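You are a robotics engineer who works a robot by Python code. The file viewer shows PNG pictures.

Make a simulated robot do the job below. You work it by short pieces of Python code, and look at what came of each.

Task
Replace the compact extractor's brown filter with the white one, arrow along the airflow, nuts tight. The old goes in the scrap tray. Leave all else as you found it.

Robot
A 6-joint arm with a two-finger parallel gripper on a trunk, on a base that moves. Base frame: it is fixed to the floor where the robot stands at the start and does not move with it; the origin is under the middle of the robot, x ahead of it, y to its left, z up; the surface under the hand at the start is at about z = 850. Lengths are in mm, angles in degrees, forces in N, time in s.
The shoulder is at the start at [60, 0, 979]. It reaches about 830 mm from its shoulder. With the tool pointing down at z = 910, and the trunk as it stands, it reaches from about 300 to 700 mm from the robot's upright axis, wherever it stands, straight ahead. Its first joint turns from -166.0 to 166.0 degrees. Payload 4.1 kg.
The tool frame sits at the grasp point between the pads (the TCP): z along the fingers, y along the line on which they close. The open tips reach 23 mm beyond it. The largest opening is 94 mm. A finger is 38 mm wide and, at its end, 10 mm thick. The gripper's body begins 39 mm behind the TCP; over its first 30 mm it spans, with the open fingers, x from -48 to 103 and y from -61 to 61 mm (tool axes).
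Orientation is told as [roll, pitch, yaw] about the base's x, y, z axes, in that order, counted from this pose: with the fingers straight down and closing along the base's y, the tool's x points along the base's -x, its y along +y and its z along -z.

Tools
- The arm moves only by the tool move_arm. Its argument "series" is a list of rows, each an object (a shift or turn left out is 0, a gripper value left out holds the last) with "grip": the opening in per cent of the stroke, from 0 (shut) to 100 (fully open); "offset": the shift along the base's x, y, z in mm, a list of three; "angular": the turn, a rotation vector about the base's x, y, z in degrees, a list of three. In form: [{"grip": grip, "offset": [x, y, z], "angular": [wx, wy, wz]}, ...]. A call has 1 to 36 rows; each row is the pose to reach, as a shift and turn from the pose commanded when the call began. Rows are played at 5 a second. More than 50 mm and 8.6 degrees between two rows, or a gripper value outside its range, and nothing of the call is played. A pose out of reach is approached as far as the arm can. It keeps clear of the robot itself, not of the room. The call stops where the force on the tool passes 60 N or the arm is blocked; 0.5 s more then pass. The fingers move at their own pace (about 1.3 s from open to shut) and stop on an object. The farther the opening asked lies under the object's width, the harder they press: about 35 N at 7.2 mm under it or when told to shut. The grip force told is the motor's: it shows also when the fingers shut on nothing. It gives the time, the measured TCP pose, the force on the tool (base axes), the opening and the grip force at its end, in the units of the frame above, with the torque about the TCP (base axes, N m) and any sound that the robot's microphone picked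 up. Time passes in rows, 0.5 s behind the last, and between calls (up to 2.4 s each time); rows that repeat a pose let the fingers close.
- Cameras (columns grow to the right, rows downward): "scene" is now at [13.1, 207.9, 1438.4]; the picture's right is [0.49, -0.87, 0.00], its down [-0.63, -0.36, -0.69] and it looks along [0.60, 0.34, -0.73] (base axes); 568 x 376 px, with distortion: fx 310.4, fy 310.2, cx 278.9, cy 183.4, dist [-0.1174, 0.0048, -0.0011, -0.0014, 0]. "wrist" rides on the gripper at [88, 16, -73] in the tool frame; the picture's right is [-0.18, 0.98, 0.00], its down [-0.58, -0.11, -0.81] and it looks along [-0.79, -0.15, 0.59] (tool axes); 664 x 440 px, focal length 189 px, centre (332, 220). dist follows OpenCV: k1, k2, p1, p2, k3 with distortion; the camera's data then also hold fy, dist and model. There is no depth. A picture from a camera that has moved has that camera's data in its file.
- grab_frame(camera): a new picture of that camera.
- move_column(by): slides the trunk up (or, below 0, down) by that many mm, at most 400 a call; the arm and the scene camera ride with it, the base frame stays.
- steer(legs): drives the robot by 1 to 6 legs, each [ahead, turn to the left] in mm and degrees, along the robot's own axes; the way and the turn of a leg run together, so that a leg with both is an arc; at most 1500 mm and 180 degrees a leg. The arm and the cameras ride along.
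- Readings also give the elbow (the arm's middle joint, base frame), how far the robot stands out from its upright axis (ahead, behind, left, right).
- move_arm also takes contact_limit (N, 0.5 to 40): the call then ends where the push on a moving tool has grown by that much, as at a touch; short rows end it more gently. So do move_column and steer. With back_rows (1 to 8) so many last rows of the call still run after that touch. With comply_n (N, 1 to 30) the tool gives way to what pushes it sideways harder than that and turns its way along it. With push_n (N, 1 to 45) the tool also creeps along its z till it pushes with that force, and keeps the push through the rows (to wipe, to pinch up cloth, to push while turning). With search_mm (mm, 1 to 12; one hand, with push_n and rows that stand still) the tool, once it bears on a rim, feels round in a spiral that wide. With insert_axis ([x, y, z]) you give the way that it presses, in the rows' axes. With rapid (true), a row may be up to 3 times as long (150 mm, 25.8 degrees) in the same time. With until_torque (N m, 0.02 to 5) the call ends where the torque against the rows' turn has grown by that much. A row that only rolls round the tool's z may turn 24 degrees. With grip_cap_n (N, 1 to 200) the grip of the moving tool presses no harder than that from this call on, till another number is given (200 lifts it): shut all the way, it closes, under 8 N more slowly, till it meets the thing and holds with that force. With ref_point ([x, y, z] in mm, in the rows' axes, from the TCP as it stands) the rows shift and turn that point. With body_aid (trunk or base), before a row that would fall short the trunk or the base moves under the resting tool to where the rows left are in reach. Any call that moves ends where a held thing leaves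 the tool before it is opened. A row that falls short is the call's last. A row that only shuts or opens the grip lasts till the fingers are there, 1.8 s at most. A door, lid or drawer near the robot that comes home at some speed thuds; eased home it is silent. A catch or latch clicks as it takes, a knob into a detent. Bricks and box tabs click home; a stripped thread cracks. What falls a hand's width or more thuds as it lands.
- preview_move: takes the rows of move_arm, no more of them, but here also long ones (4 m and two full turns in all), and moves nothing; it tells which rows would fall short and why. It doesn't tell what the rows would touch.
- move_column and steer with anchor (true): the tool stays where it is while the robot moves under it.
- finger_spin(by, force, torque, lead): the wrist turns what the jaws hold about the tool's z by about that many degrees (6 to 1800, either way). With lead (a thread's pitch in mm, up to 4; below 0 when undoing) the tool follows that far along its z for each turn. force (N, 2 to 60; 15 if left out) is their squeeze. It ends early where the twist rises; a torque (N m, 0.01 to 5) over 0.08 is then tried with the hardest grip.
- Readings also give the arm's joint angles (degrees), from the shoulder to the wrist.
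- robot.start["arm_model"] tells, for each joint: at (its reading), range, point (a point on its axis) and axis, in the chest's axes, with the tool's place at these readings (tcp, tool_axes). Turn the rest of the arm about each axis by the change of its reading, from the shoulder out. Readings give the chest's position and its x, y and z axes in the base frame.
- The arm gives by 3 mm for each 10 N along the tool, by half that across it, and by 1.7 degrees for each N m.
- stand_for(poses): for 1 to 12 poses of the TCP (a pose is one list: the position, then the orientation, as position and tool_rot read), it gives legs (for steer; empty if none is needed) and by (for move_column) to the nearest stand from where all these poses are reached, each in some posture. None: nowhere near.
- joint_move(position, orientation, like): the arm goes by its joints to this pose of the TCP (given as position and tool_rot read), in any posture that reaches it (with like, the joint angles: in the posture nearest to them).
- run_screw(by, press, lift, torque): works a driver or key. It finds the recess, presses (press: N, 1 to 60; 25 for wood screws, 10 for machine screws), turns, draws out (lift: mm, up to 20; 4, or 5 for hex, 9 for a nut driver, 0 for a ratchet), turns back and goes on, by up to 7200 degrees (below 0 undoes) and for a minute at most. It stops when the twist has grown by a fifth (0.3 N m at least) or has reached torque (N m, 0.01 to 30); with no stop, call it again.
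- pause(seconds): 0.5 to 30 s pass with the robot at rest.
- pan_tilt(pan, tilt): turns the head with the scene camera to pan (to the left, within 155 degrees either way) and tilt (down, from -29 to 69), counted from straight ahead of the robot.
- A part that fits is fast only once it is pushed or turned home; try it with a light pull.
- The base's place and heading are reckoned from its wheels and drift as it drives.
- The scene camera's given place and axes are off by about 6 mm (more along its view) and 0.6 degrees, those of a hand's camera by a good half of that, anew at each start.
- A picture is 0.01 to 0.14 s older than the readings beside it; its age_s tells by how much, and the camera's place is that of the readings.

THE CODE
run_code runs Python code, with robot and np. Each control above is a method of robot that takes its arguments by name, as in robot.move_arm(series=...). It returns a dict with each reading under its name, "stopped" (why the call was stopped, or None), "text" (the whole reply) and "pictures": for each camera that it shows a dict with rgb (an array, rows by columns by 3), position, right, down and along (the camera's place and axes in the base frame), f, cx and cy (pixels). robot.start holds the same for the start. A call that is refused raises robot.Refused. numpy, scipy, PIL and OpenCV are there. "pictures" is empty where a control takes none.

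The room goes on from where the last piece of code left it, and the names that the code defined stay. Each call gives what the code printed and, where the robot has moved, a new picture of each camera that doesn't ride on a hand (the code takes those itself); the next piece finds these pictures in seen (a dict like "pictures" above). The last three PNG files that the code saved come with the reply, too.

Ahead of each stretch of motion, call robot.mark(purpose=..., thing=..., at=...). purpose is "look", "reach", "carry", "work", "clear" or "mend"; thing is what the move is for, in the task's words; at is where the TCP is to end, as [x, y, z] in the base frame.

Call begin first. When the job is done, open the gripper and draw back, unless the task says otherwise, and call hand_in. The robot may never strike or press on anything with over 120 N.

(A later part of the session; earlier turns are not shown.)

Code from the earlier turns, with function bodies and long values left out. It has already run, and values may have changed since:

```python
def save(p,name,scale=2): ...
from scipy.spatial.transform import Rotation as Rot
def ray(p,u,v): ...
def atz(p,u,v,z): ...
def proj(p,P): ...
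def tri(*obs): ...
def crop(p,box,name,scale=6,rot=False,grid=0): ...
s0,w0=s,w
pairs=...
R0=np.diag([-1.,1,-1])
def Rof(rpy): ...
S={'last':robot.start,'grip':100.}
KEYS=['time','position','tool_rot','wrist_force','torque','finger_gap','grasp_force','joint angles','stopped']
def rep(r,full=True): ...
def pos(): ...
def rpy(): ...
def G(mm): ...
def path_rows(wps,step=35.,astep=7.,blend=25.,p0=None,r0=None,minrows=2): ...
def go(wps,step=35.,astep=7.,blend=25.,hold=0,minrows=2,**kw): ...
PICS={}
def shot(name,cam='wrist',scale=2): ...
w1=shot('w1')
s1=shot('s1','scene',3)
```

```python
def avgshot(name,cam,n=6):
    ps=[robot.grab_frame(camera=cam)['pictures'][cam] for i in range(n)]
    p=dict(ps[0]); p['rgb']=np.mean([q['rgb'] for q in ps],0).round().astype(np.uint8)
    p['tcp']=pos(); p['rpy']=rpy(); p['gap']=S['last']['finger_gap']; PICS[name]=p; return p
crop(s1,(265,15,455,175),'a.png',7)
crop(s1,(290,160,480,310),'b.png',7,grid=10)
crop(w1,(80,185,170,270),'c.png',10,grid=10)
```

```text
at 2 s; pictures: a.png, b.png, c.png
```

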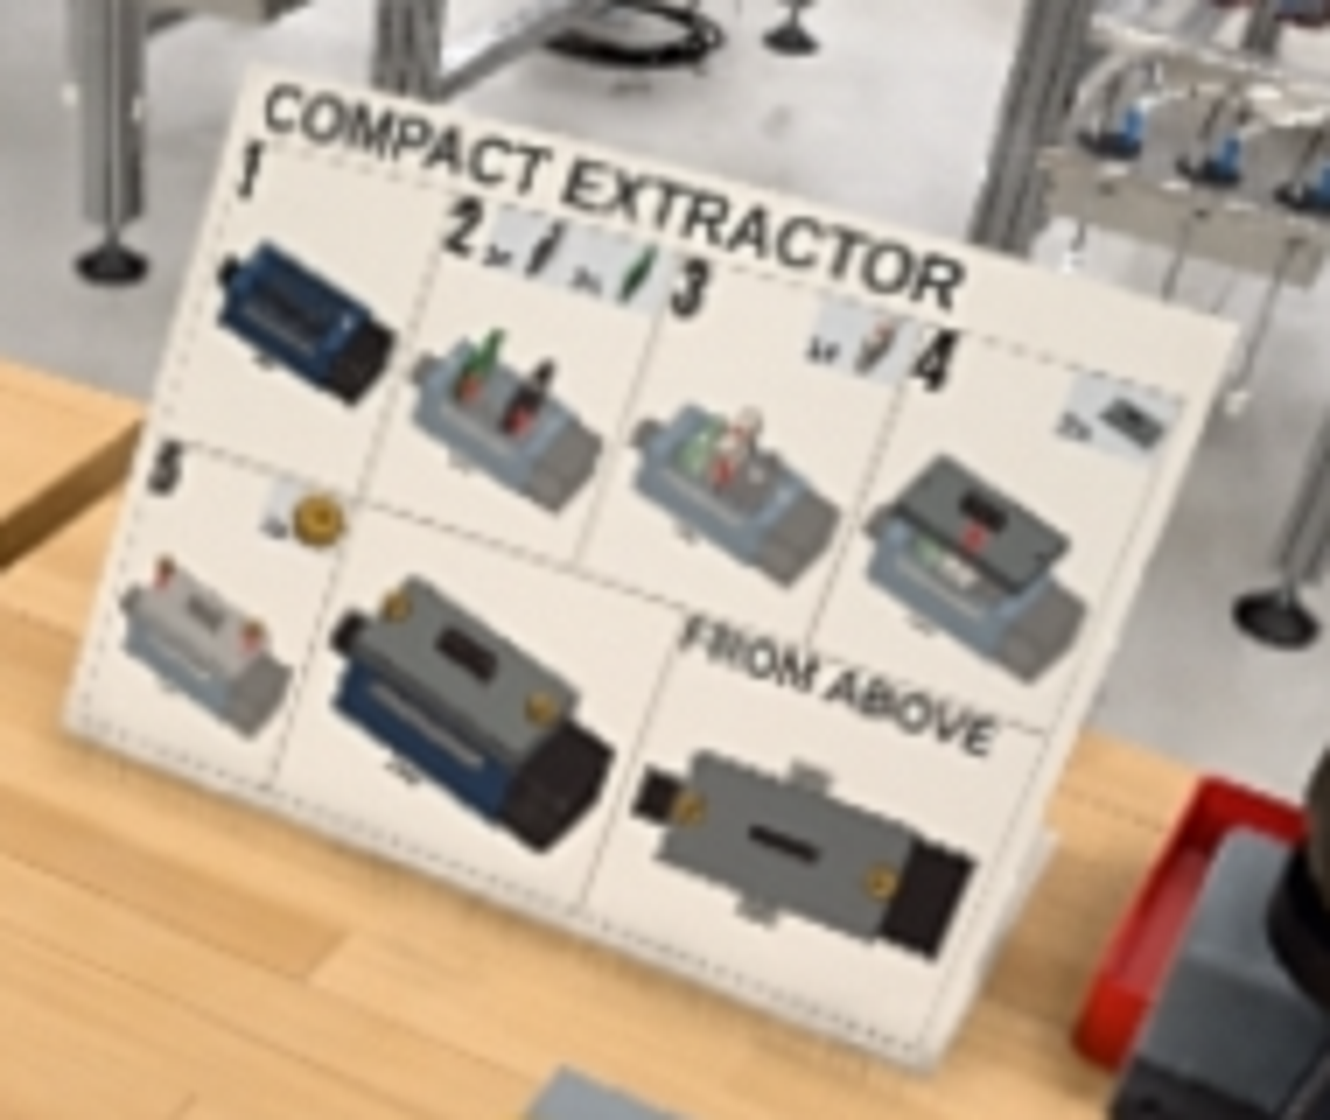

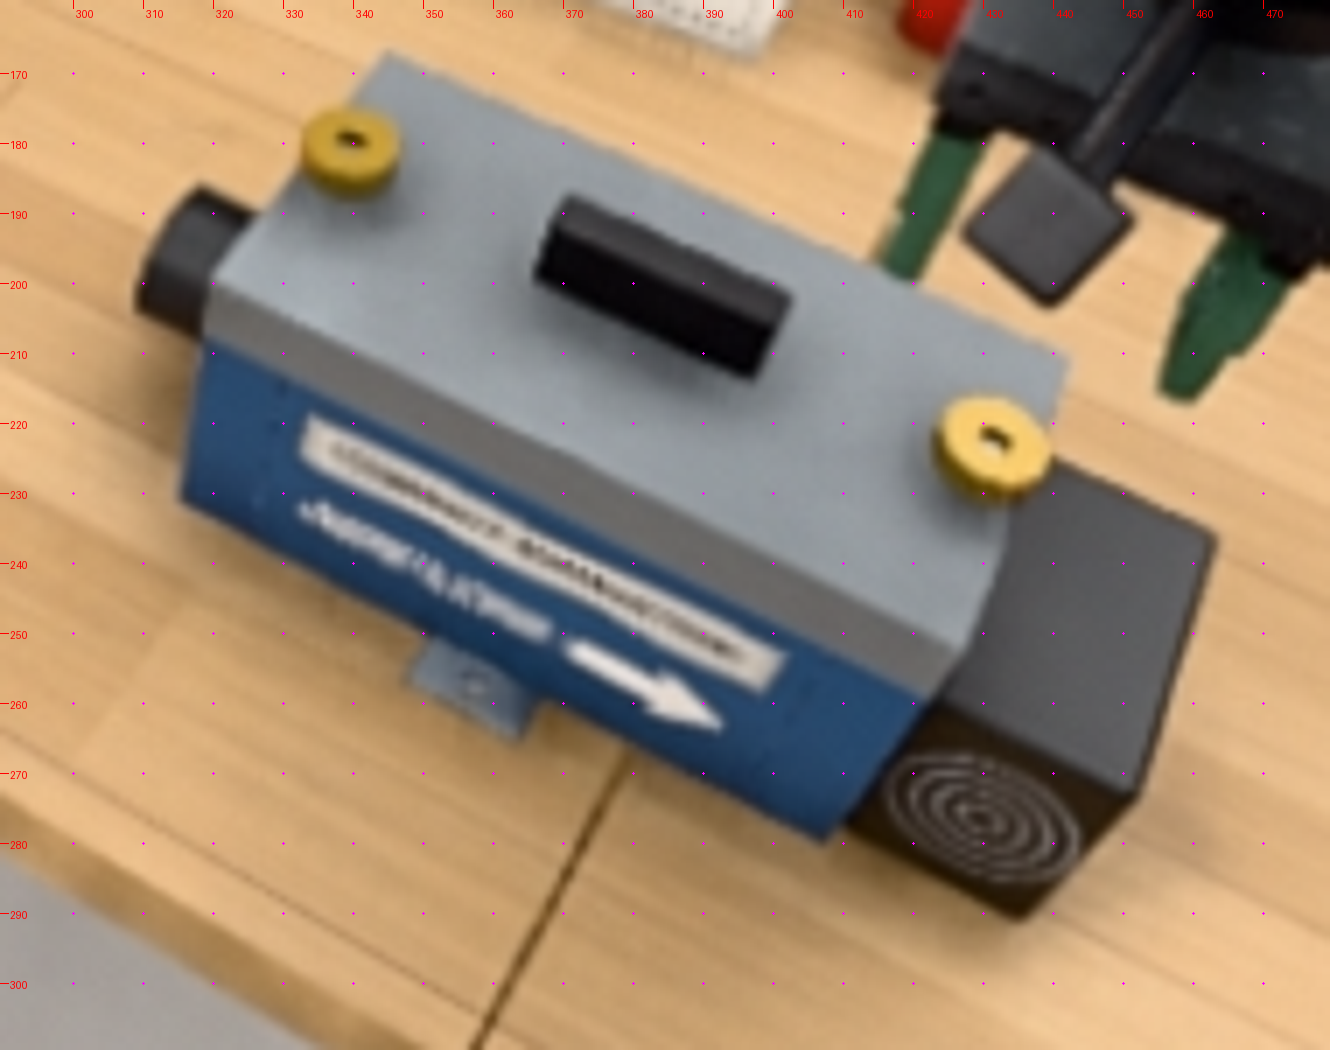

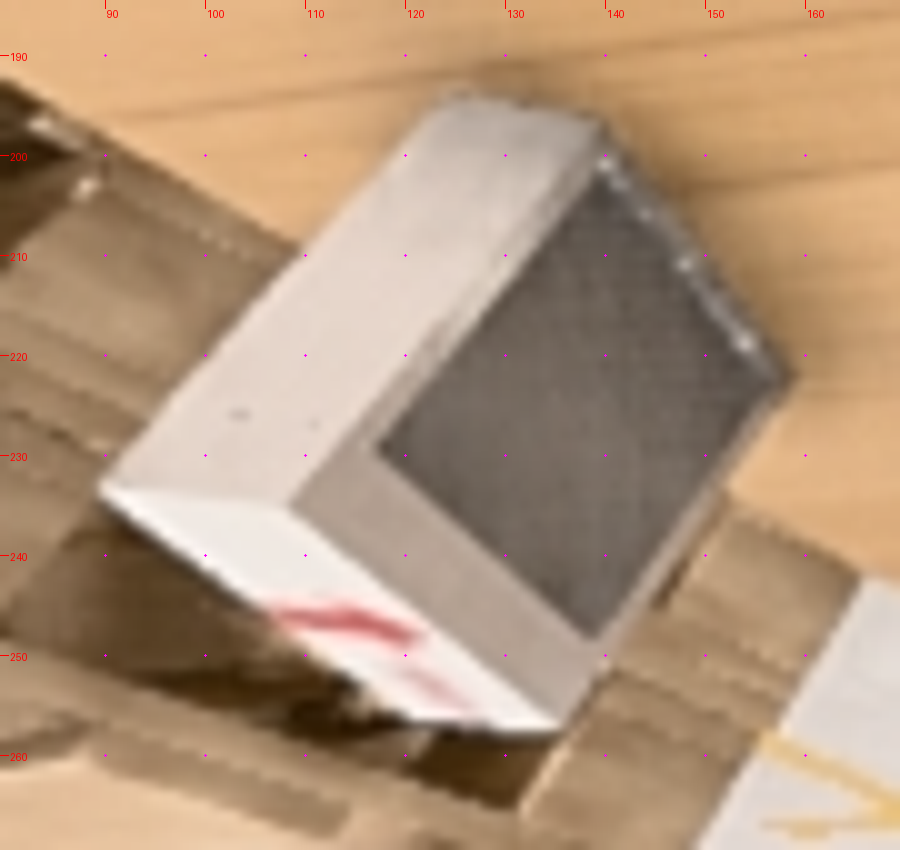

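```python
from scipy.optimize import least_squares
OBS={
'lidFR':{'s1':(426.7,252.5),'w0':(215,177.8),'w1':(287.3,53.5)},
'lidFL':{'s1':(319.7,199.3),'w0':(392.5,163.7)},
'lidBL':{'s1':(345,166.5),'w0':(381.3,220),'w1':(544,152.7)},
'lidBR':{'s1':(442.5,210.5),'w1':(322.3,181)},
'nutL':{'s1':(339.7,179.6),'w0':(378,205.9),'w1':(593.7,100.3)},
'nutR':{'s1':(431.7,222.6),'w1':(323.8,141.3)},
'bodyFRb':{'s1':(407.3,280),'w0':(240.7,131.3),'w1':(303,23)},
'bodyFLb':{'s1':(315.3,230.5),'w0':(378.5,117.8)},
'fanFRt':{'s1':(452.2,273),'w0':(188,169),'w1':(229.5,68)},
'fanFRb':{'s1':(435.5,291),'w0':(209,139),'w1':(253,44)},
'fanBRt':{'s1':(463.5,236),'w1':(275.5,164.5)},
'arrow':{'s1':(392.7,263.5),'w0':(260.5,139.3),'w1':(344,17.5)},
'hBRt':{'s1':(402.7,202),'w0':(285.5,220.5),'w1':(404.3,145.3)},
'hBLt':{'s1':(370.7,187.2),'w0':(332.3,218),'w1':(496.5,131.7)},
'hFRb':{'s1':(397,214),'w0':(286,201.3),'w1':(399.3,112)},
'hFLb':{'s1':(365.7,199.3),'w0':(332,198),'w1':(489,97)},
'cardL':{'s1':(274,119),'w1':(631.5,179)},
'cardR':{'s1':(398,167.7),'w0':(337,229.5)},
'f1':{'w0':(180-780/8-.5,290-333/8-.5),'w1':(89,233.5)},
'f2':{'w0':(180-652/8-.5,290-320/8-.5),'w1':(108.3,235.2)},
'f3':{'w0':(180-493/8-.5,290-193/8-.5),'w1':(135.7,257.3)},
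'f2b':{'w0':(180-445/8-.5,290-590/8-.5),'w1':(139.5,196.5)},
'f3b':{'w0':(180-322/8-.5,290-445/8-.5),'w1':(159,222)},
}
def corr(p,c):
    q=dict(p); B=np.array([p['right'],p['down'],p['along']]).T
    q['position']=np.array(p['position'])+B@c[:3]
    B2=B@Rot.from_rotvec(c[3:6],degrees=True).as_matrix()
    q['right'],q['down'],q['along']=B2.T
    return q
CAL={'s':np.zeros(6),'w':np.zeros(6)}
def C(n):
    p=PICS[n] if isinstance(n,str) else n
    return corr(p,CAL['s' if 'dist' in p else 'w'])
def ba(extra=None,verbose=True):
    names=[k for k in OBS if len(OBS[k])>1]
    X0=[tri(*[(C(n),*uv) for n,uv in OBS[k].items()])[0] for k in names]
    def res(x):
        cs,cw=x[:6],x[6:12]; X=dict(zip(names,x[12:].reshape(-1,3)))
        used={n for k in names for n in OBS[k]}
        cams={n:corr(PICS[n],cs if 'dist' in PICS[n] else cw) for n in used}
        out=[cs/np.array([4,4,7,.5,.5,.5]),cw/np.array([2,2,4,.3,.3,.3])]
        for k in names:
            for n,uv in OBS[k].items(): out.append((proj(cams[n],X[k])-uv)/.6)
        if extra: out.append(np.array(extra(X,cs,cw)))
        return np.concatenate(out)
    sol=least_squares(res,np.r_[CAL['s'],CAL['w'],np.ravel(X0)],loss='soft_l1',f_scale=2)
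    CAL['s'],CAL['w']=sol.x[:6],sol.x[6:12]
    X=dict(zip(names,sol.x[12:].reshape(-1,3)))
    cov=np.linalg.inv(sol.jac.T@sol.jac); sd=np.sqrt(np.diag(cov))
    print(CAL,sd[:12])
    if verbose:
        for i,k in enumerate(names): print(k,X[k],sd[12+3*i:15+3*i],[round(float(np.linalg.norm(proj(C(n),X[k])-uv)),1) for n,uv in OBS[k].items()])
    return X
def ex(X,cs,cw):
    z=[X[k][2] for k in('lidFR','lidFL','lidBL','lidBR')]
    t=[X[k][2] for k in('bodyFRb','bodyFLb','fanFRb','f2b','f3b')]
    return list((np.array(z)-np.mean(z))/.3)+[(X['nutL'][2]-X['nutR'][2])/.3]+list((np.array(t)-np.mean(t))/1.5)
X=ba(ex)
```

```text
{'s': array([ -0.54,  -3.53, -13.4 ,  -0.27,   0.41,   0.19]), 'w': array([ 0.06, -1.2 ,  1.37, -0.37, -0.53,  0.04])} [3.13 3.05 3.95 0.27 0.3  0.2  1.91 2.01 3.7  0.22 0.13 0.17]
lidFR [382.83 105.4  971.39] [3.17 2.09 3.1 ] [0.5, 0.2, 0.1]
lidFL [402.99 329.26 971.42] [3.56 2.23 3.11] [0.1, 0.1]
lidBL [518.28 318.45 971.44] [3.69 2.46 3.1 ] [0.4, 0.4, 0.2]
lidBR [497.49  94.52 971.42] [3.46 2.24 3.11] [0.6, 0.3]
nutL [460.97 310.71 986.65] [3.48 2.29 3.09] [0.3, 0.4, 0.3]
nutR [441.63 113.5  986.64] [3.28 2.14 3.1 ] [0.3, 0.1]
bodyFRb [383.45 105.34 858.52] [3.33 2.18 3.47] [0.2, 0.4, 0.3]
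bodyFLb [403.64 328.23 859.29] [3.95 2.44 3.84] [0.3, 0.2]
fanFRt [384.36  45.77 938.58] [3.19 2.25 3.37] [0.8, 0.5, 0.3]
fanFRb [384.35  46.09 859.82] [3.28 2.27 3.53] [0.4, 0.4, 0.3]
fanBRt [482.98  35.67 939.71] [4.57 3.23 5.54] [0.2, 0.1]
arrow [386.9  146.68 888.32] [3.33 2.14 3.39] [0.5, 0.2, 0.3]
hBRt [454.7  177.58 998.43] [3.43 2.13 3.22] [0.7, 0.2, 0.4]
hBLt [461.54 245.16 997.73] [3.44 2.21 3.11] [0.4, 0.1, 0.1]
hFRb [440.99 178.88 972.65] [3.4  2.13 3.29] [0.3, 0.5, 0.3]
hFLb [447.85 246.7  971.73] [3.43 2.22 3.16] [0.4, 0.4, 0.2]
cardL [735.04 625.98 862.27] [6.32 6.78 5.19] [0.1, 0.1]
cardR [718.21 210.39 850.5 ] [13.52  3.25 10.43] [0.5, 0.6]
f1 [ 517.32 -342.29  961.64] [ 6.09 14.99  5.99] [0.1, 0.1]
f2 [ 528.88 -312.67  962.78] [ 7.12 16.08  6.62] [0.0, 0.0]
f3 [ 604.75 -354.42  966.34] [15.96 30.25 10.51] [0.6, 0.5]
f2b [ 535.01 -331.21  859.15] [3.75 5.21 3.83] [0.1, 0.1]
f3b [ 618.27 -382.4   859.15] [4.4  5.96 3.84] [0.2, 0.2]
at 2 s; pictures: none, as the robot has not moved
```

```python
robot.mark(purpose='reach',thing='right nut',at=[441.6,113.5,998])
r=go([([441.6,113.5,1022],[0,0,-95],G(46))],astep=7.5)
w2=shot('w2'); s2=shot('s2','scene',3)
for k in X: 
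    uv=proj(C(w2),X[k]); 
    if 0<uv[0]<664 and 0<uv[1]<440: print(k,uv)
```

```text
time: 5.2
position: [439.9, 111.3, 1022.7]
tool_rot: [-0.4, -0.3, -95.2]
wrist_force: [0.1, 0.1, 0.2]
torque: [0.03, -0.02, 0.02]
finger_gap: 46.0
grasp_force: 0.1
joint angles: [-16.5, 6.3, 0.0, 104.4, -0.1, 69.7, 111.7]
elbow: [128.8, 21.6, 1285.3]
joints allow a turn about the tool's z of: [60.0, -280.0]
trunk travel left (down, up): [-409.0, 181.0]
robot x, y, heading: [-1.0, 3.2, 0.1]
stands out: [491.0, 255.0, 307.0, 268.0]
chest position: [0.4, -0.2, 978.8]
chest axes: [[1.0, 0.0, 0.0], [0.0, 1.0, -0.0001], [0.0, 0.0001, 1.0]]
head pan, tilt: [29.5, 46.5]
lidFR [271.8  181.85]
lidBR [410.86 161.94]
nutR [334.46 171.86]
bodyFRb [290.47 117.33]
fanFRt [304.15 198.19]
fanFRb [309.27 157.72]
fanBRt [388.42 188.85]
arrow [269.81  88.98]
hBRt [322.59  62.42]
hFRb [297.32  51.86]
f1 [410.6  293.82]
f2 [416.25 290.85]
f3 [447.77 294.78]
f2b [408.96 254.64]
f3b [438.29 258.78]
at 5 s; pictures: scene, w2.png, s2.png
```

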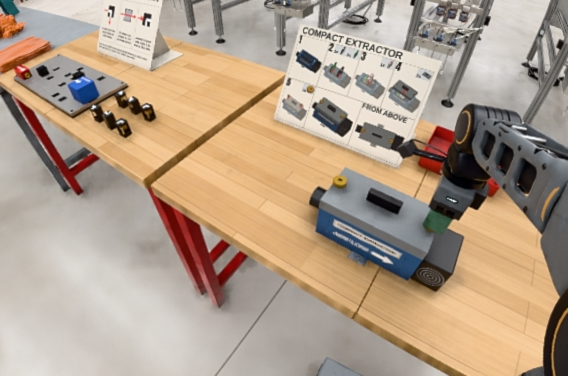

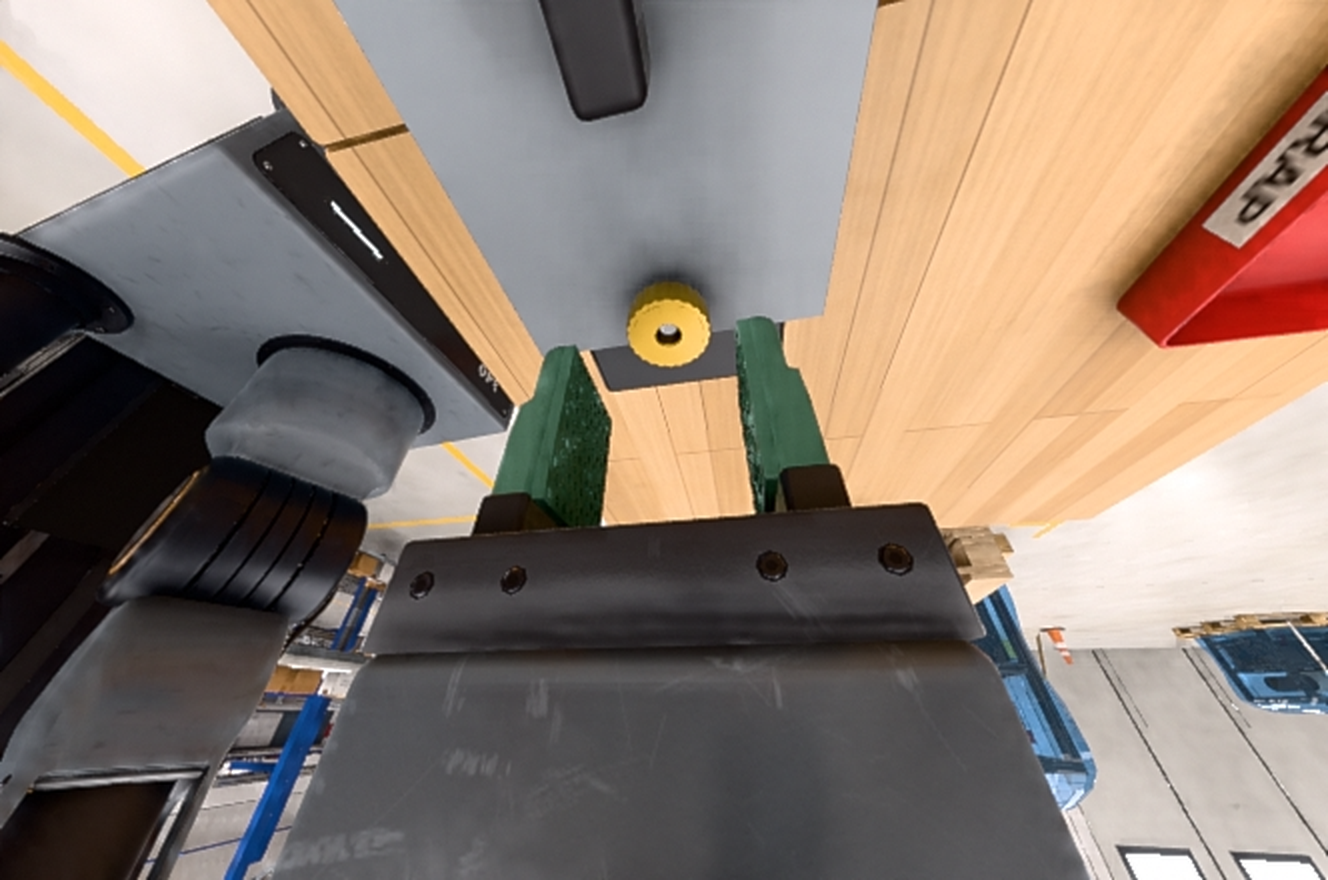

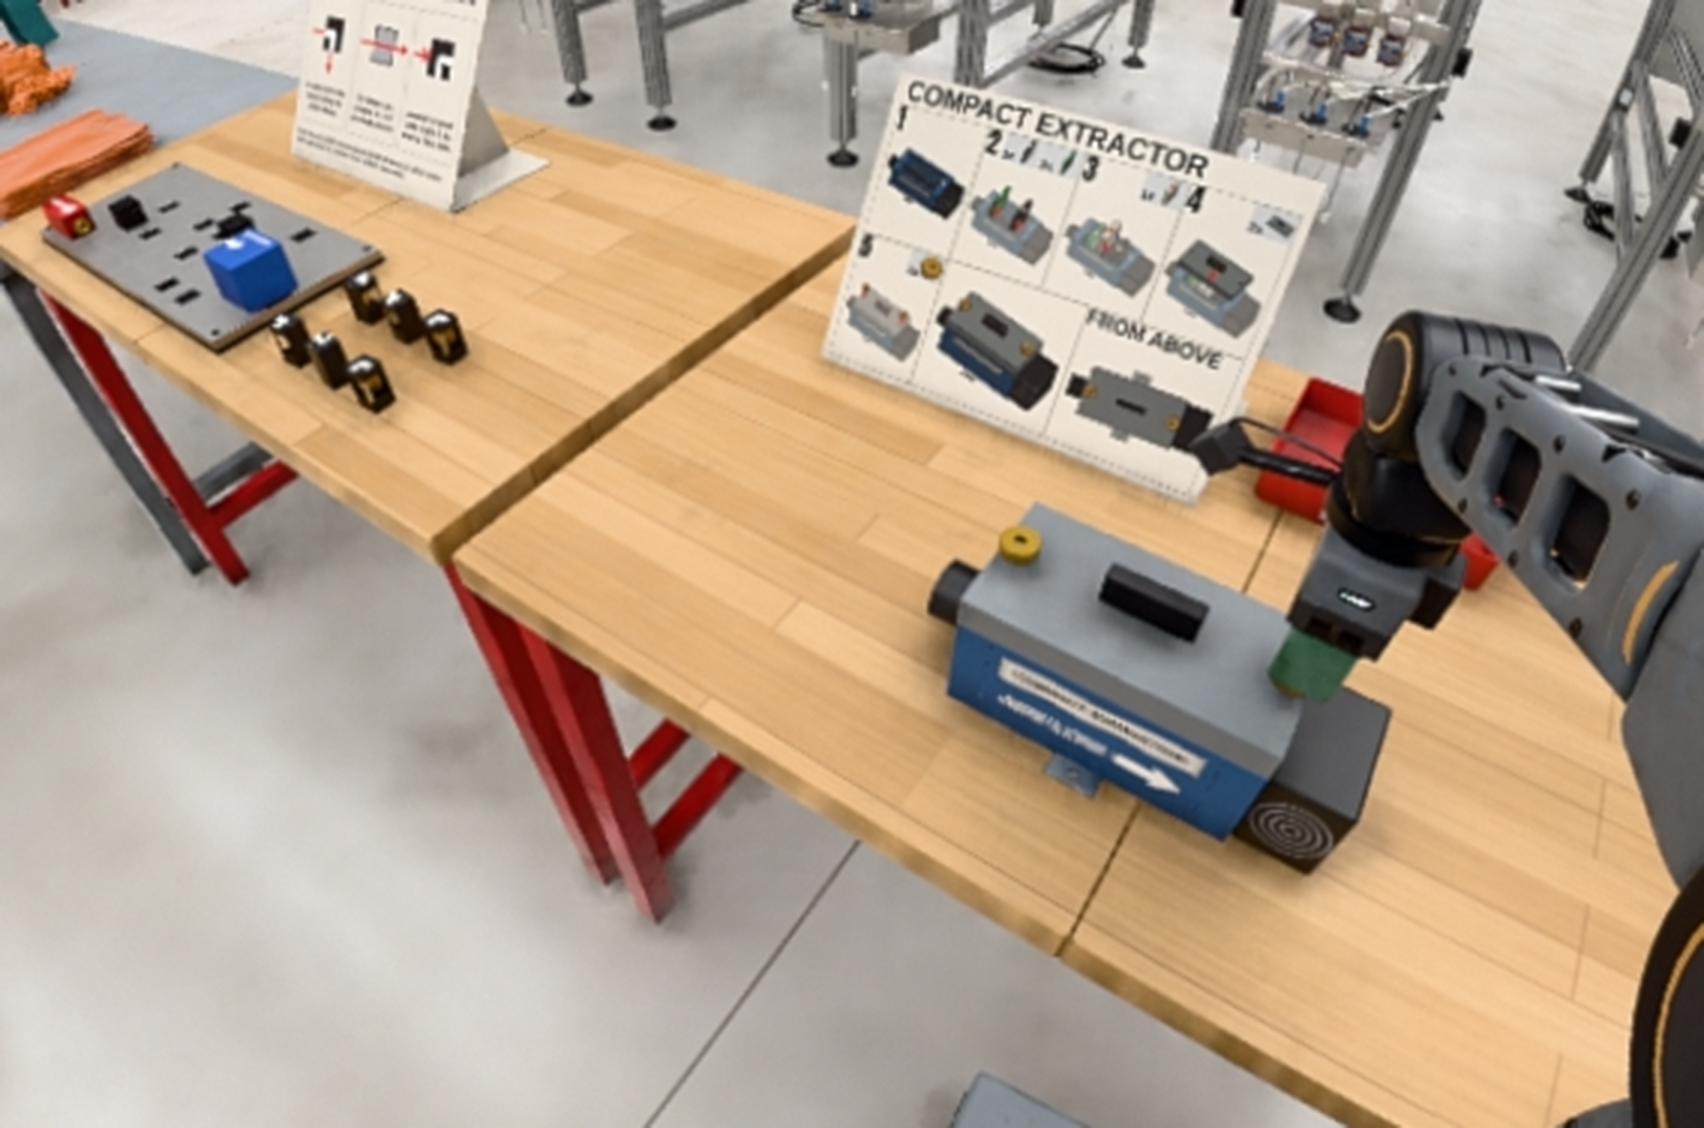

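```python
crop(w2,(255,125,425,225),'a.png',8,grid=10)
crop(w2,(260,0,360,80),'b.png',8,grid=10)
crop(w2,(540,20,664,190),'c.png',6,grid=10)
for n in('w0','w1','w2'):
    p=PICS[n]; Rt=Rof(p['rpy']).as_matrix()@R0
    print(Rt.T@(p['position']-p['tcp']),Rt.T@p['right'],Rt.T@p['along'])
```

```text
[ 86.4  17.5 -73.8] [-0.18  0.98  0.  ] [-0.79 -0.15  0.59]
[ 87.26  16.44 -75.29] [-0.19  0.98  0.  ] [-0.79 -0.15  0.59]
[ 90.64  17.61 -73.3 ] [-0.18  0.98 -0.  ] [-0.79 -0.15  0.59]
at 5 s; pictures: a.png, b.png, c.png
```

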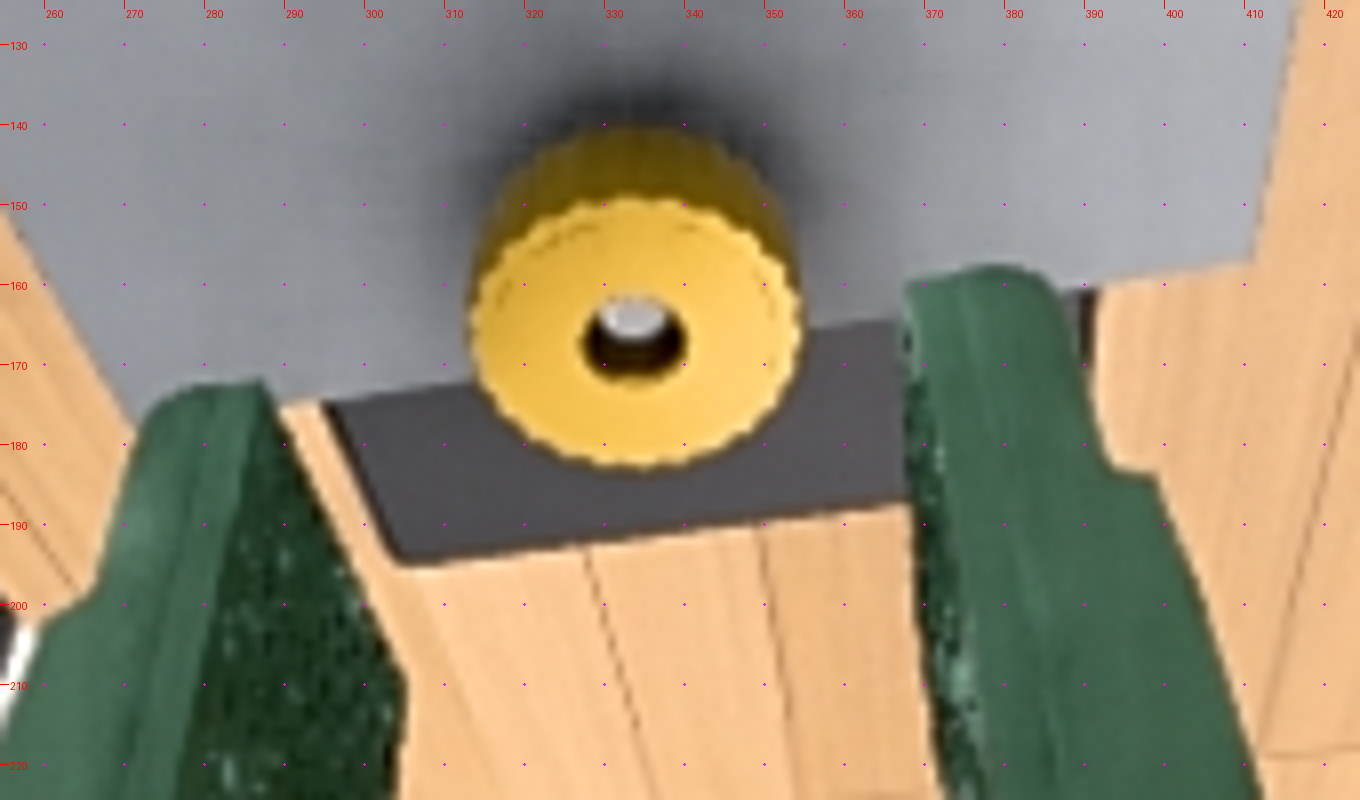

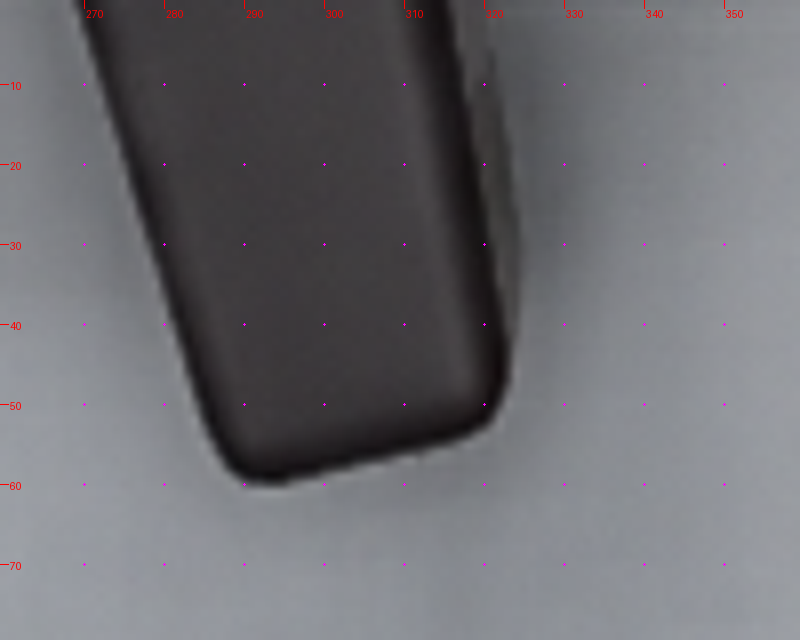

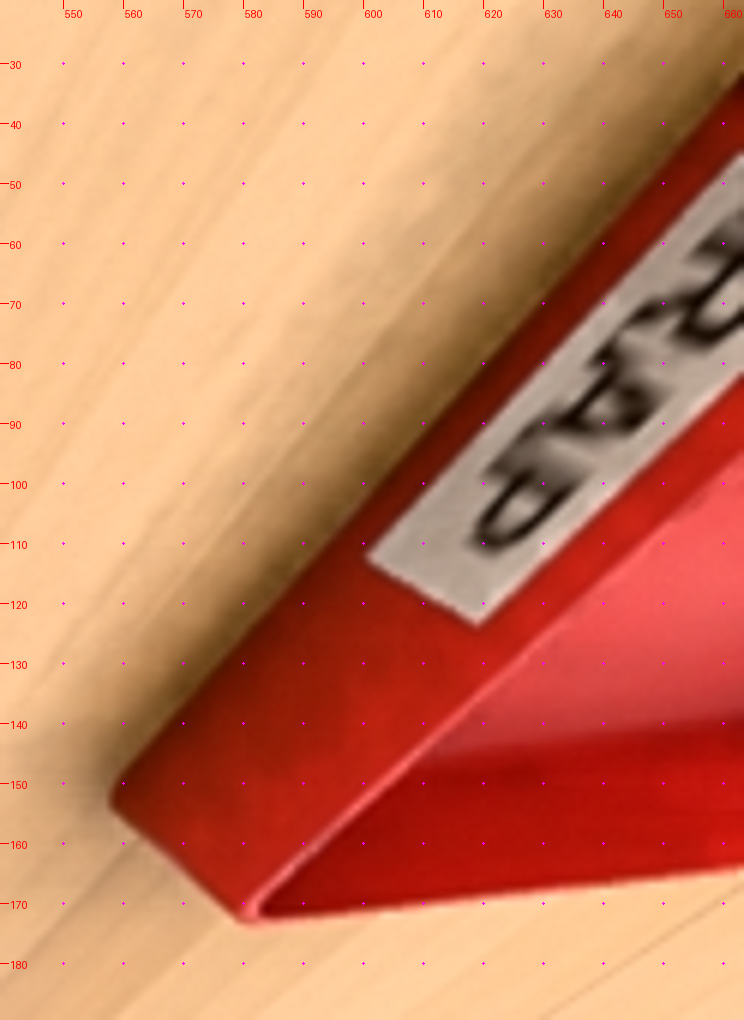

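```python
AM=robot.start['arm_model']
def fk(q,chest=(0.4,-0.2,978.8)):
    P=np.array(AM['tcp']);R=np.array(AM['tool_axes']).T
    for i in range(6,-1,-1):
        a=np.array(AM['axis'][i])
        if not a.any(): continue
        M=Rot.from_rotvec(a/np.linalg.norm(a)*(q[i]-AM['at'][i]),degrees=True).as_matrix(); o=np.array(AM['point'][i])
        P=o+M@(P-o);R=M@R
    return P+chest,Rot.from_matrix(R@R0.T).as_euler('xyz',degrees=True)
Bc=(R0.T@np.array([w0['right'],w0['down'],w0['along']]).T)
def tool_from_cam(p):
    B=np.array([p['right'],p['down'],p['along']]).T
    Rt=Rot.from_matrix(B@Bc.T).as_matrix()
    return p['position']-Rt@np.array([88,16,-73]),Rot.from_matrix(Rt@R0.T).as_euler('xyz',degrees=True)
for n,q in(('w0',robot.start['joint angles']),('w1',[-17.7, 5.3, 0.0, 98.5, 0.1, 76.4, 21.6]),('w2',S['last']['joint angles'])):
    print(n,'read',PICS[n]['tcp'],PICS[n]['rpy'],'fk',*fk(q),'cam',*tool_from_cam(PICS[n]))
print(Bc.T.round(4).tolist())
r=robot.grab_frame(camera='wrist'); print(r.keys(), r['pictures']['wrist']['position'],w2['position'])
print(s0['position'],s1['position'],s2['position'],s0['along'].tolist(),s1['along'].tolist(),s2['along'].tolist())
```

```text
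w0 read [ 334.9  269.5 1086.3] [0. 0. 0.] fk [ 335.38  268.96 1086.26] [ 0.01 -0.01  0.11] cam [ 336.5  271.  1087.1] [0. 0. 0.]
w1 read [ 440.7  122.7 1063.6] [ 0.2  0.3 -3.8] fk [ 441.44  121.6  1064.21] [ 0.03  0.21 -3.92] cam [ 441.38  122.72 1065.88] [ 0.18  0.31 -4.03]
w2 read [ 439.9  111.3 1022.7] [ -0.4  -0.3 -95.2] fk [ 441.08  112.16 1023.02] [ -0.33  -0.23 -95.16] cam [ 441.83  113.98 1022.71] [ -0.28  -0.15 -95.26]
[[-0.183, 0.9831, 0.001], [-0.5818, -0.1075, -0.8061], [-0.7924, -0.1481, 0.5917]]
dict_keys(['stopped', 'text', 'taken', 'pictures']) [ 466.2  200.3 1095.4] [ 466.2  200.3 1095.4]
[  13.1  207.9 1438.4] [  13.   208.  1438.4] [  13.2  207.9 1438.4] [0.5991, 0.3389, -0.7254] [0.5992, 0.3388, -0.7254] [0.5991, 0.3389, -0.7254]
at 5 s; pictures: none, as the robot has not moved
```

```python
Bc=Rot.from_matrix(Bc).as_matrix()
def setcam(p,q,chest=(0.4,-0.2,978.8)):
    P,e=fk(q,chest); Rt=Rof(e).as_matrix()@R0
    p['tcp'],p['rpy']=P,e
    p['position']=P+Rt@np.array([88,16,-73.]); p['right'],p['down'],p['along']=(Rt@Bc).T
for n,q in(('w0',robot.start['joint angles']),('w1',[-17.7, 5.3, 0.0, 98.5, 0.1, 76.4, 21.6]),('w2',S['last']['joint angles'])): setcam(PICS[n],q)
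def FK(): return fk(S['last']['joint angles'],S['last']['chest position'])
def shot(name,cam='wrist',scale=2,show=True):
    p=robot.grab_frame(camera=cam)['pictures'][cam]
    if cam=='wrist': setcam(p,S['last']['joint angles'],S['last']['chest position'])
    p['gap']=S['last']['finger_gap']
    PICS[name]=p
    if show: save(p,name+'.png',scale)
    return p
def pos(): return FK()[0]
def rpy(): return FK()[1]
def rep(r):
    S['last']=r
    skip=('elbow','trunk travel','robot x','stands out','chest axes','head pan')
    print('; '.join(l for l in r['text'].splitlines() if not l.startswith(skip)))
    print('  FK',*FK())
    return r
OBS['nutR']['w2']=(333.9,166.8); OBS['lidBR']['w2']=(411,157); OBS['fanFRt']['w2']=(304,195.3)
OBS['trayFRb']={'w1':(296.5,225.5),'w2':(557,152.5)}
OBS['trayFRt']={'w1':(295.5,241),'w2':(579.5,173.5)}
def fingerres(cw):
    out=[]
    for n,sg,uv,far in(('w2',-1,(287.2,171.8),0),('w2',1,(367.2,159.8),0),('w1',-1,(276.5,173.5),0),('w1',1,(380.3,157.5),0),('w0',-1,(250.7,177.6),0),('w0',1,(412.7,153),0),('w2',-1,(305.5,210),1),('w0',-1,(275.7,214.5),1)):
        p=PICS[n]; Rt=Rof(p['rpy']).as_matrix()@R0; o,d=ray(corr(p,cw),*uv); o=Rt.T@(o-p['tcp']); d=Rt.T@d
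        out.append(o+d*(sg*p['gap']/2-o[1])/d[1])
    return np.array(out)
X=ba(ex); print(fingerres(CAL['w']))
```

```text
{'s': array([  0.01,  -3.05, -13.39,  -0.37,   0.29,   0.04]), 'w': array([ 0.91, -0.99,  1.95, -0.25, -0.24,  0.02])} [2.88 2.93 2.96 0.25 0.26 0.19 0.49 1.86 1.54 0.19 0.1  0.13]
lidFR [383.79 105.13 969.2 ] [0.51 0.58 2.57] [0.5, 0.0, 0.1]
lidFL [402.95 329.63 969.23] [1.06 0.76 2.58] [0.0, 0.0]
lidBL [518.24 319.39 969.27] [1.03 0.92 2.57] [0.5, 0.3, 0.2]
lidBR [498.7   94.97 969.23] [0.54 0.63 2.57] [0.4, 0.3, 0.0]
nutL [460.82 311.2  984.58] [0.71 0.82 2.49] [0.2, 0.2, 0.2]
nutR [442.59 113.68 984.57] [0.44 0.46 2.49] [0.3, 0.1, 0.0]
bodyFRb [384.58 104.91 855.05] [0.86 0.72 2.98] [0.2, 0.3, 0.2]
bodyFLb [403.97 329.   855.65] [1.82 1.03 3.4 ] [0.4, 0.2]
fanFRt [385.84  45.07 935.69] [0.53 0.77 2.68] [0.8, 0.3, 0.3, 0.1]
fanFRb [385.86  45.33 856.23] [0.86 0.98 3.04] [0.4, 0.3, 0.3]
fanBRt [485.6   35.13 935.87] [3.29 2.39 5.32] [0.2, 0.1]
arrow [387.69 146.5  885.56] [0.8  0.59 2.92] [0.5, 0.1, 0.2]
hBRt [455.08 177.8  996.6 ] [1.13 0.54 2.78] [0.7, 0.3, 0.4]
hBLt [461.63 245.45 995.82] [0.93 0.71 2.64] [0.4, 0.1, 0.1]
hFRb [441.47 179.04 970.67] [1.01 0.54 2.83] [0.3, 0.5, 0.3]
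hFLb [447.99 246.97 969.72] [0.89 0.73 2.69] [0.4, 0.4, 0.3]
cardL [731.64 626.51 861.37] [4.86 5.86 4.69] [0.1, 0.0]
cardR [722.95 211.76 844.91] [12.81  1.89 10.15] [0.4, 0.4]
f1 [ 523.48 -348.47  956.59] [ 5.65 15.27  5.9 ] [0.3, 0.2]
f2 [ 535.96 -320.64  956.95] [ 6.91 16.64  6.64] [0.3, 0.2]
f3 [ 619.07 -373.32  956.97] [16.57 31.41 10.76] [0.3, 0.3]
f2b [ 539.39 -332.35  855.36] [2.29 4.63 3.39] [0.4, 0.3]
f3b [ 623.16 -382.92  855.38] [3.19 5.38 3.4 ] [0.4, 0.3]
trayFRb [737.67 -55.49 846.63] [5.6  4.61 6.18] [0.0, 0.0]
trayFRt [727.2  -46.96 899.86] [4.84 4.05 4.79] [0.6, 0.3]
[[ 20.   -23.    16.98]
 [ 23.74  23.    11.76]
 [ 19.75 -29.85  17.25]
 [ 22.85  29.85  13.16]
 [ 19.2  -47.05  17.87]
 [ 20.18  47.05  16.26]
 [-16.06 -23.    16.93]
 [-17.31 -47.05  17.08]]
at 5 s; pictures: none, as the robot has not moved
```

```python
# commanded-pose bookkeeping
S['cmd']=np.array([335.4,269.0,1086.2])+np.array([106,-156.7,-62.9])
S['cmdR']=(Rof([0,0,-95])*Rof([0.2,0.3,-3.8]).inv()*Rof([0,0,-4])).as_euler('xyz',degrees=True)
print(S['cmd'],S['cmdR'],FK())
def resync(): S['cmd'],S['cmdR']=FK()
def play(rows,**kw):
    r=robot.move_arm(series=rows,**kw); rep(r)
    if r['stopped'] or any(k in kw for k in('comply_n','push_n','search_mm')): resync()
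    else:
        S['cmd']=S['cmd']+np.array(rows[-1].get('offset',[0,0,0]))
        S['cmdR']=(Rot.from_rotvec(rows[-1].get('angular',[0,0,0]),degrees=True)*Rof(S['cmdR'])).as_euler('xyz',degrees=True)
    g=[x['grip'] for x in rows if 'grip' in x]
    if g: S['grip']=g[-1]
    return r
def go(wps,step=35.,astep=7.,blend=25.,hold=0,minrows=2,tail=None,**kw):
    rows=path_rows(wps,step,astep,blend,p0=S['cmd'],r0=S['cmdR'],minrows=minrows)
    rows+= [rows[-1]]*hold
    if tail is not None: rows.append(dict(rows[-1],grip=float(tail)))
    return play(rows,**kw)
r=go([([442.6,113.7,990],[0,0,-95],None)],step=8,contact_limit=4)
w3=shot('w3',show=False); crop(w3,(245,140,425,270),'a.png',7,grid=10)
print(proj(C(w3),X['nutR']))
```

```text
[ 441.4  112.3 1023.3] [ -0.2  -0.3 -95.2] (array([ 441.08,  112.16, 1023.02]), array([ -0.33,  -0.23, -95.16]))
time: 7.1; position: [441.5, 113.3, 990.8]; tool_rot: [0.1, 0.1, -95.0]; wrist_force: [0.0, 0.2, 1.0]; torque: [0.02, -0.01, 0.01]; finger_gap: 46.0; grasp_force: 0.1; joint angles: [-16.4, 8.2, 0.0, 108.0, 0.0, 63.7, 111.5]; joints allow a turn about the tool's z of: [60.0, -280.0]; chest position: [0.4, -0.2, 978.8]
  FK [443.09 112.33 989.48] [  0.1    0.05 -95.09]
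[330.62 203.45]
at 7 s; pictures: scene, a.png
```

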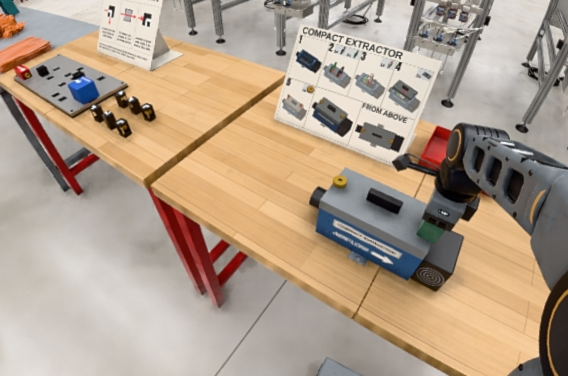

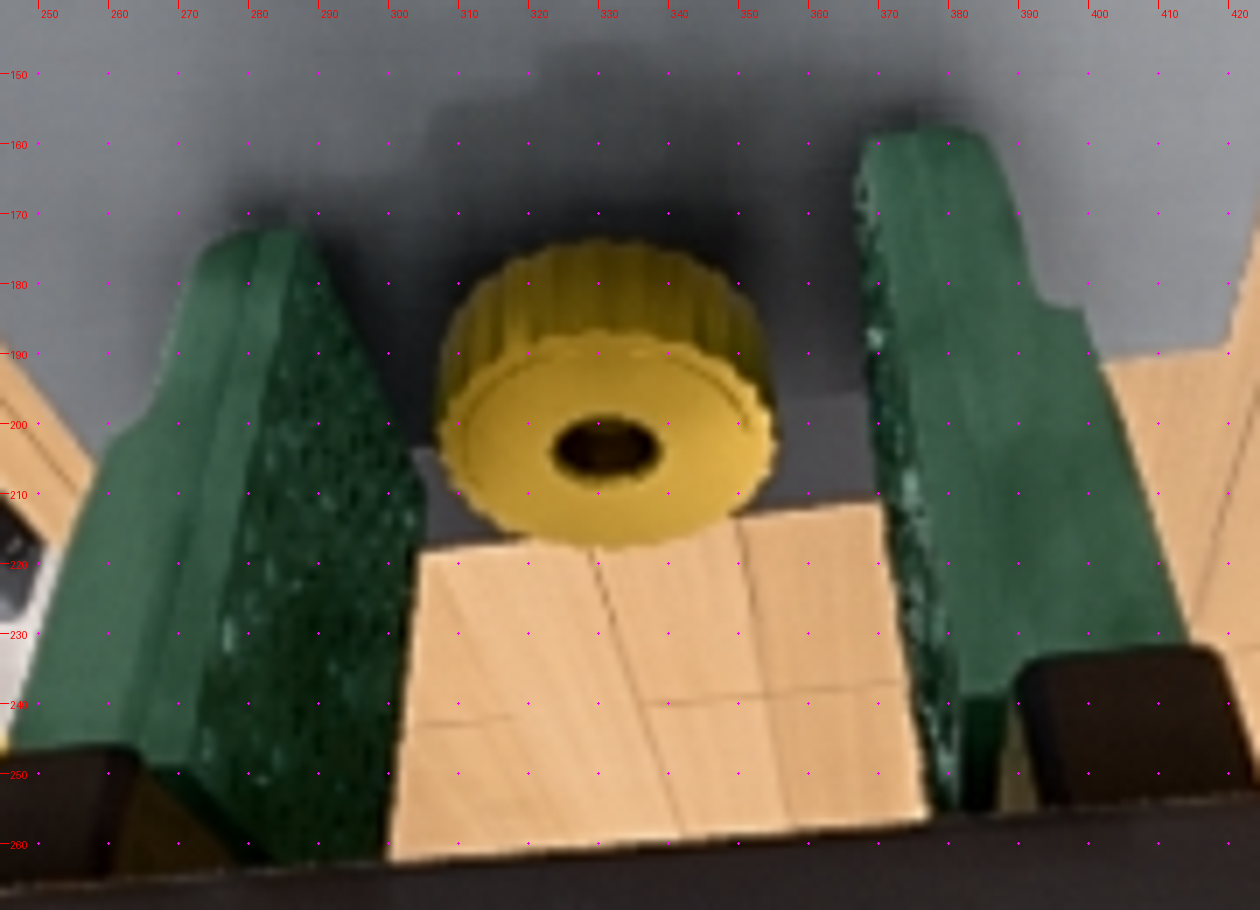

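```python
OBS['nutR']['w3']=(331.2,203.4); OBS['lidBR']['w3']=(419.7,189)
robot.mark(purpose='work',thing='right nut',at=[442.6,113.7,996])
r=robot.finger_spin(by=-1800,force=20,torque=1.0,lead=-1.25); rep(r); resync()
w4=shot('w4')
```

```text
time: 64.0; position: [441.0, 115.0, 1000.0]; tool_rot: [-0.4, 0.4, 165.5]; wrist_force: [0.2, 0.1, 0.2]; torque: [0.0, -0.01, -0.05]; finger_gap: 29.2; grasp_force: 20.7; joint angles: [-16.6, 7.2, 0.0, 107.4, 0.1, 64.8, -148.9]; chest position: [0.4, -0.2, 978.8]; fingers rolled: -1520.0; strokes: 9; stopped: it has come off its thread and is still held
  FK [442.01 113.76 999.78] [ -0.4    0.47 165.46]
at 64 s; pictures: scene, w4.png
```

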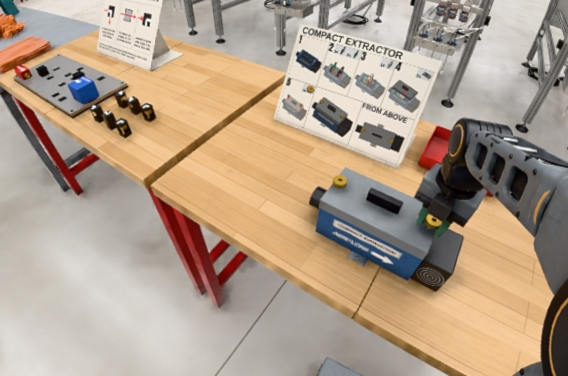

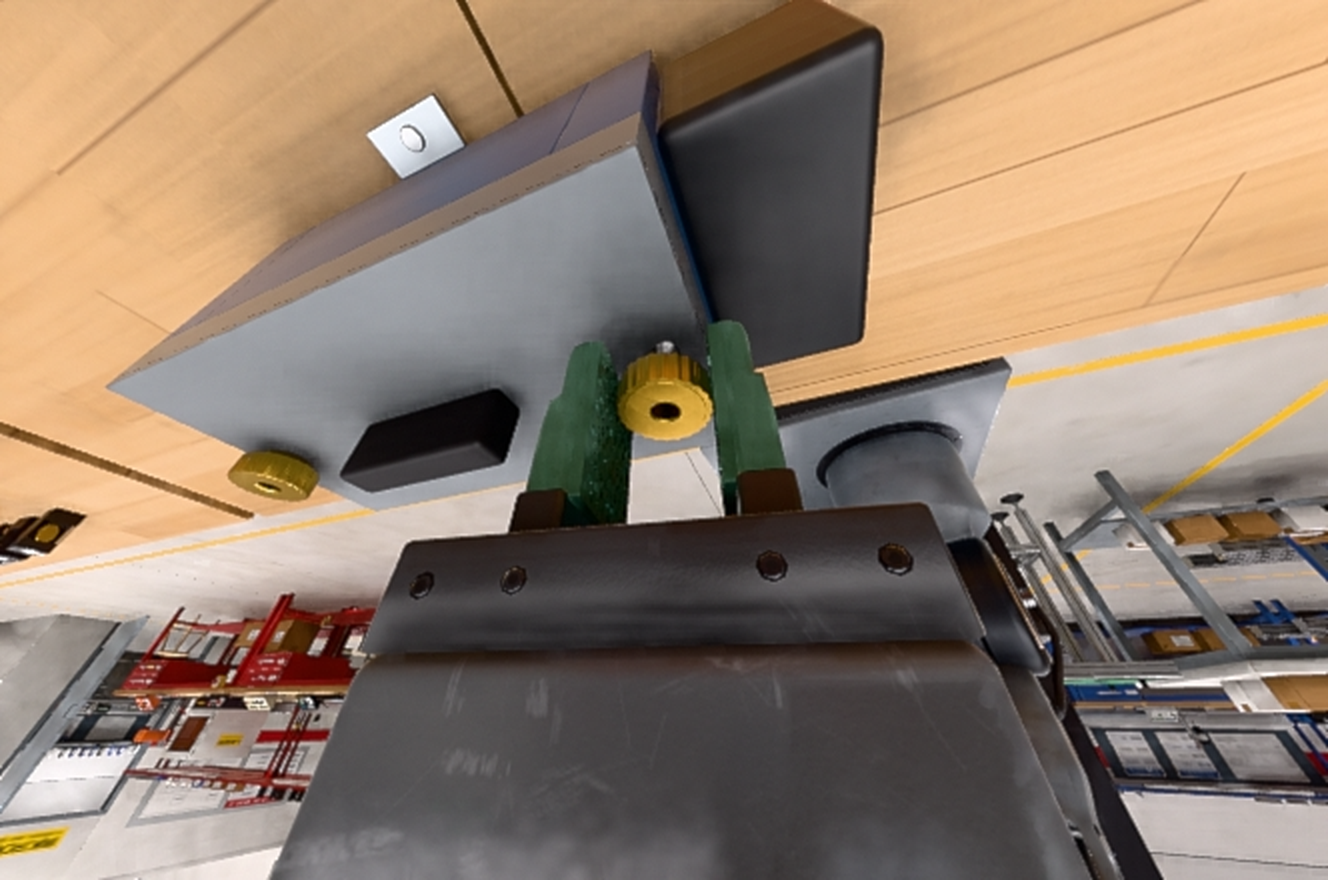

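```python
crop(w4,(280,140,400,240),'a.png',8,grid=10)
robot.mark(purpose='carry',thing='right nut',at=[440,-40,875])
r=go([([442,113.7,1030],None,None),([440,-40,1000],[0,0,115],None),([440,-40,886],[0,0,90],None)],step=30,blend=20)
r=go([([440,-40,868],None,None)],step=2.5,contact_limit=3)
w5=shot('w5')
```

```text
time: 67.1; position: [439.2, -39.0, 884.6]; tool_rot: [0.2, 0.0, 90.2]; wrist_force: [-0.1, -0.1, 0.6]; torque: [-0.03, -0.03, 0.01]; finger_gap: 46.1; grasp_force: 0.1; joint angles: [5.8, 15.0, 0.0, 119.1, -0.1, 46.0, -95.9]; joints allow a turn about the tool's z of: [260.0, -70.0]; chest position: [0.3, -0.2, 978.8]
  FK [440.93 -39.18 885.64] [ 0.1   0.06 90.18]
time: 69.2; position: [439.2, -39.3, 873.0]; tool_rot: [0.1, 0.0, 90.2]; wrist_force: [-0.3, -0.8, 0.4]; torque: [-0.02, 0.0, -0.03]; finger_gap: 46.1; grasp_force: 0.0; joint angles: [5.9, 16.4, 0.0, 119.8, -0.1, 43.8, -96.0]; joints allow a turn about the tool's z of: [270.0, -70.0]; chest position: [0.4, -0.3, 978.7]; stopped in row 8: the force on the tool changed by as much as was asked; the commanded pose now lies on the row's line, as far along as the tool got
  FK [440.56 -39.89 872.97] [-0.    0.06 90.18]
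at 69 s; pictures: scene, a.png, w5.png
```

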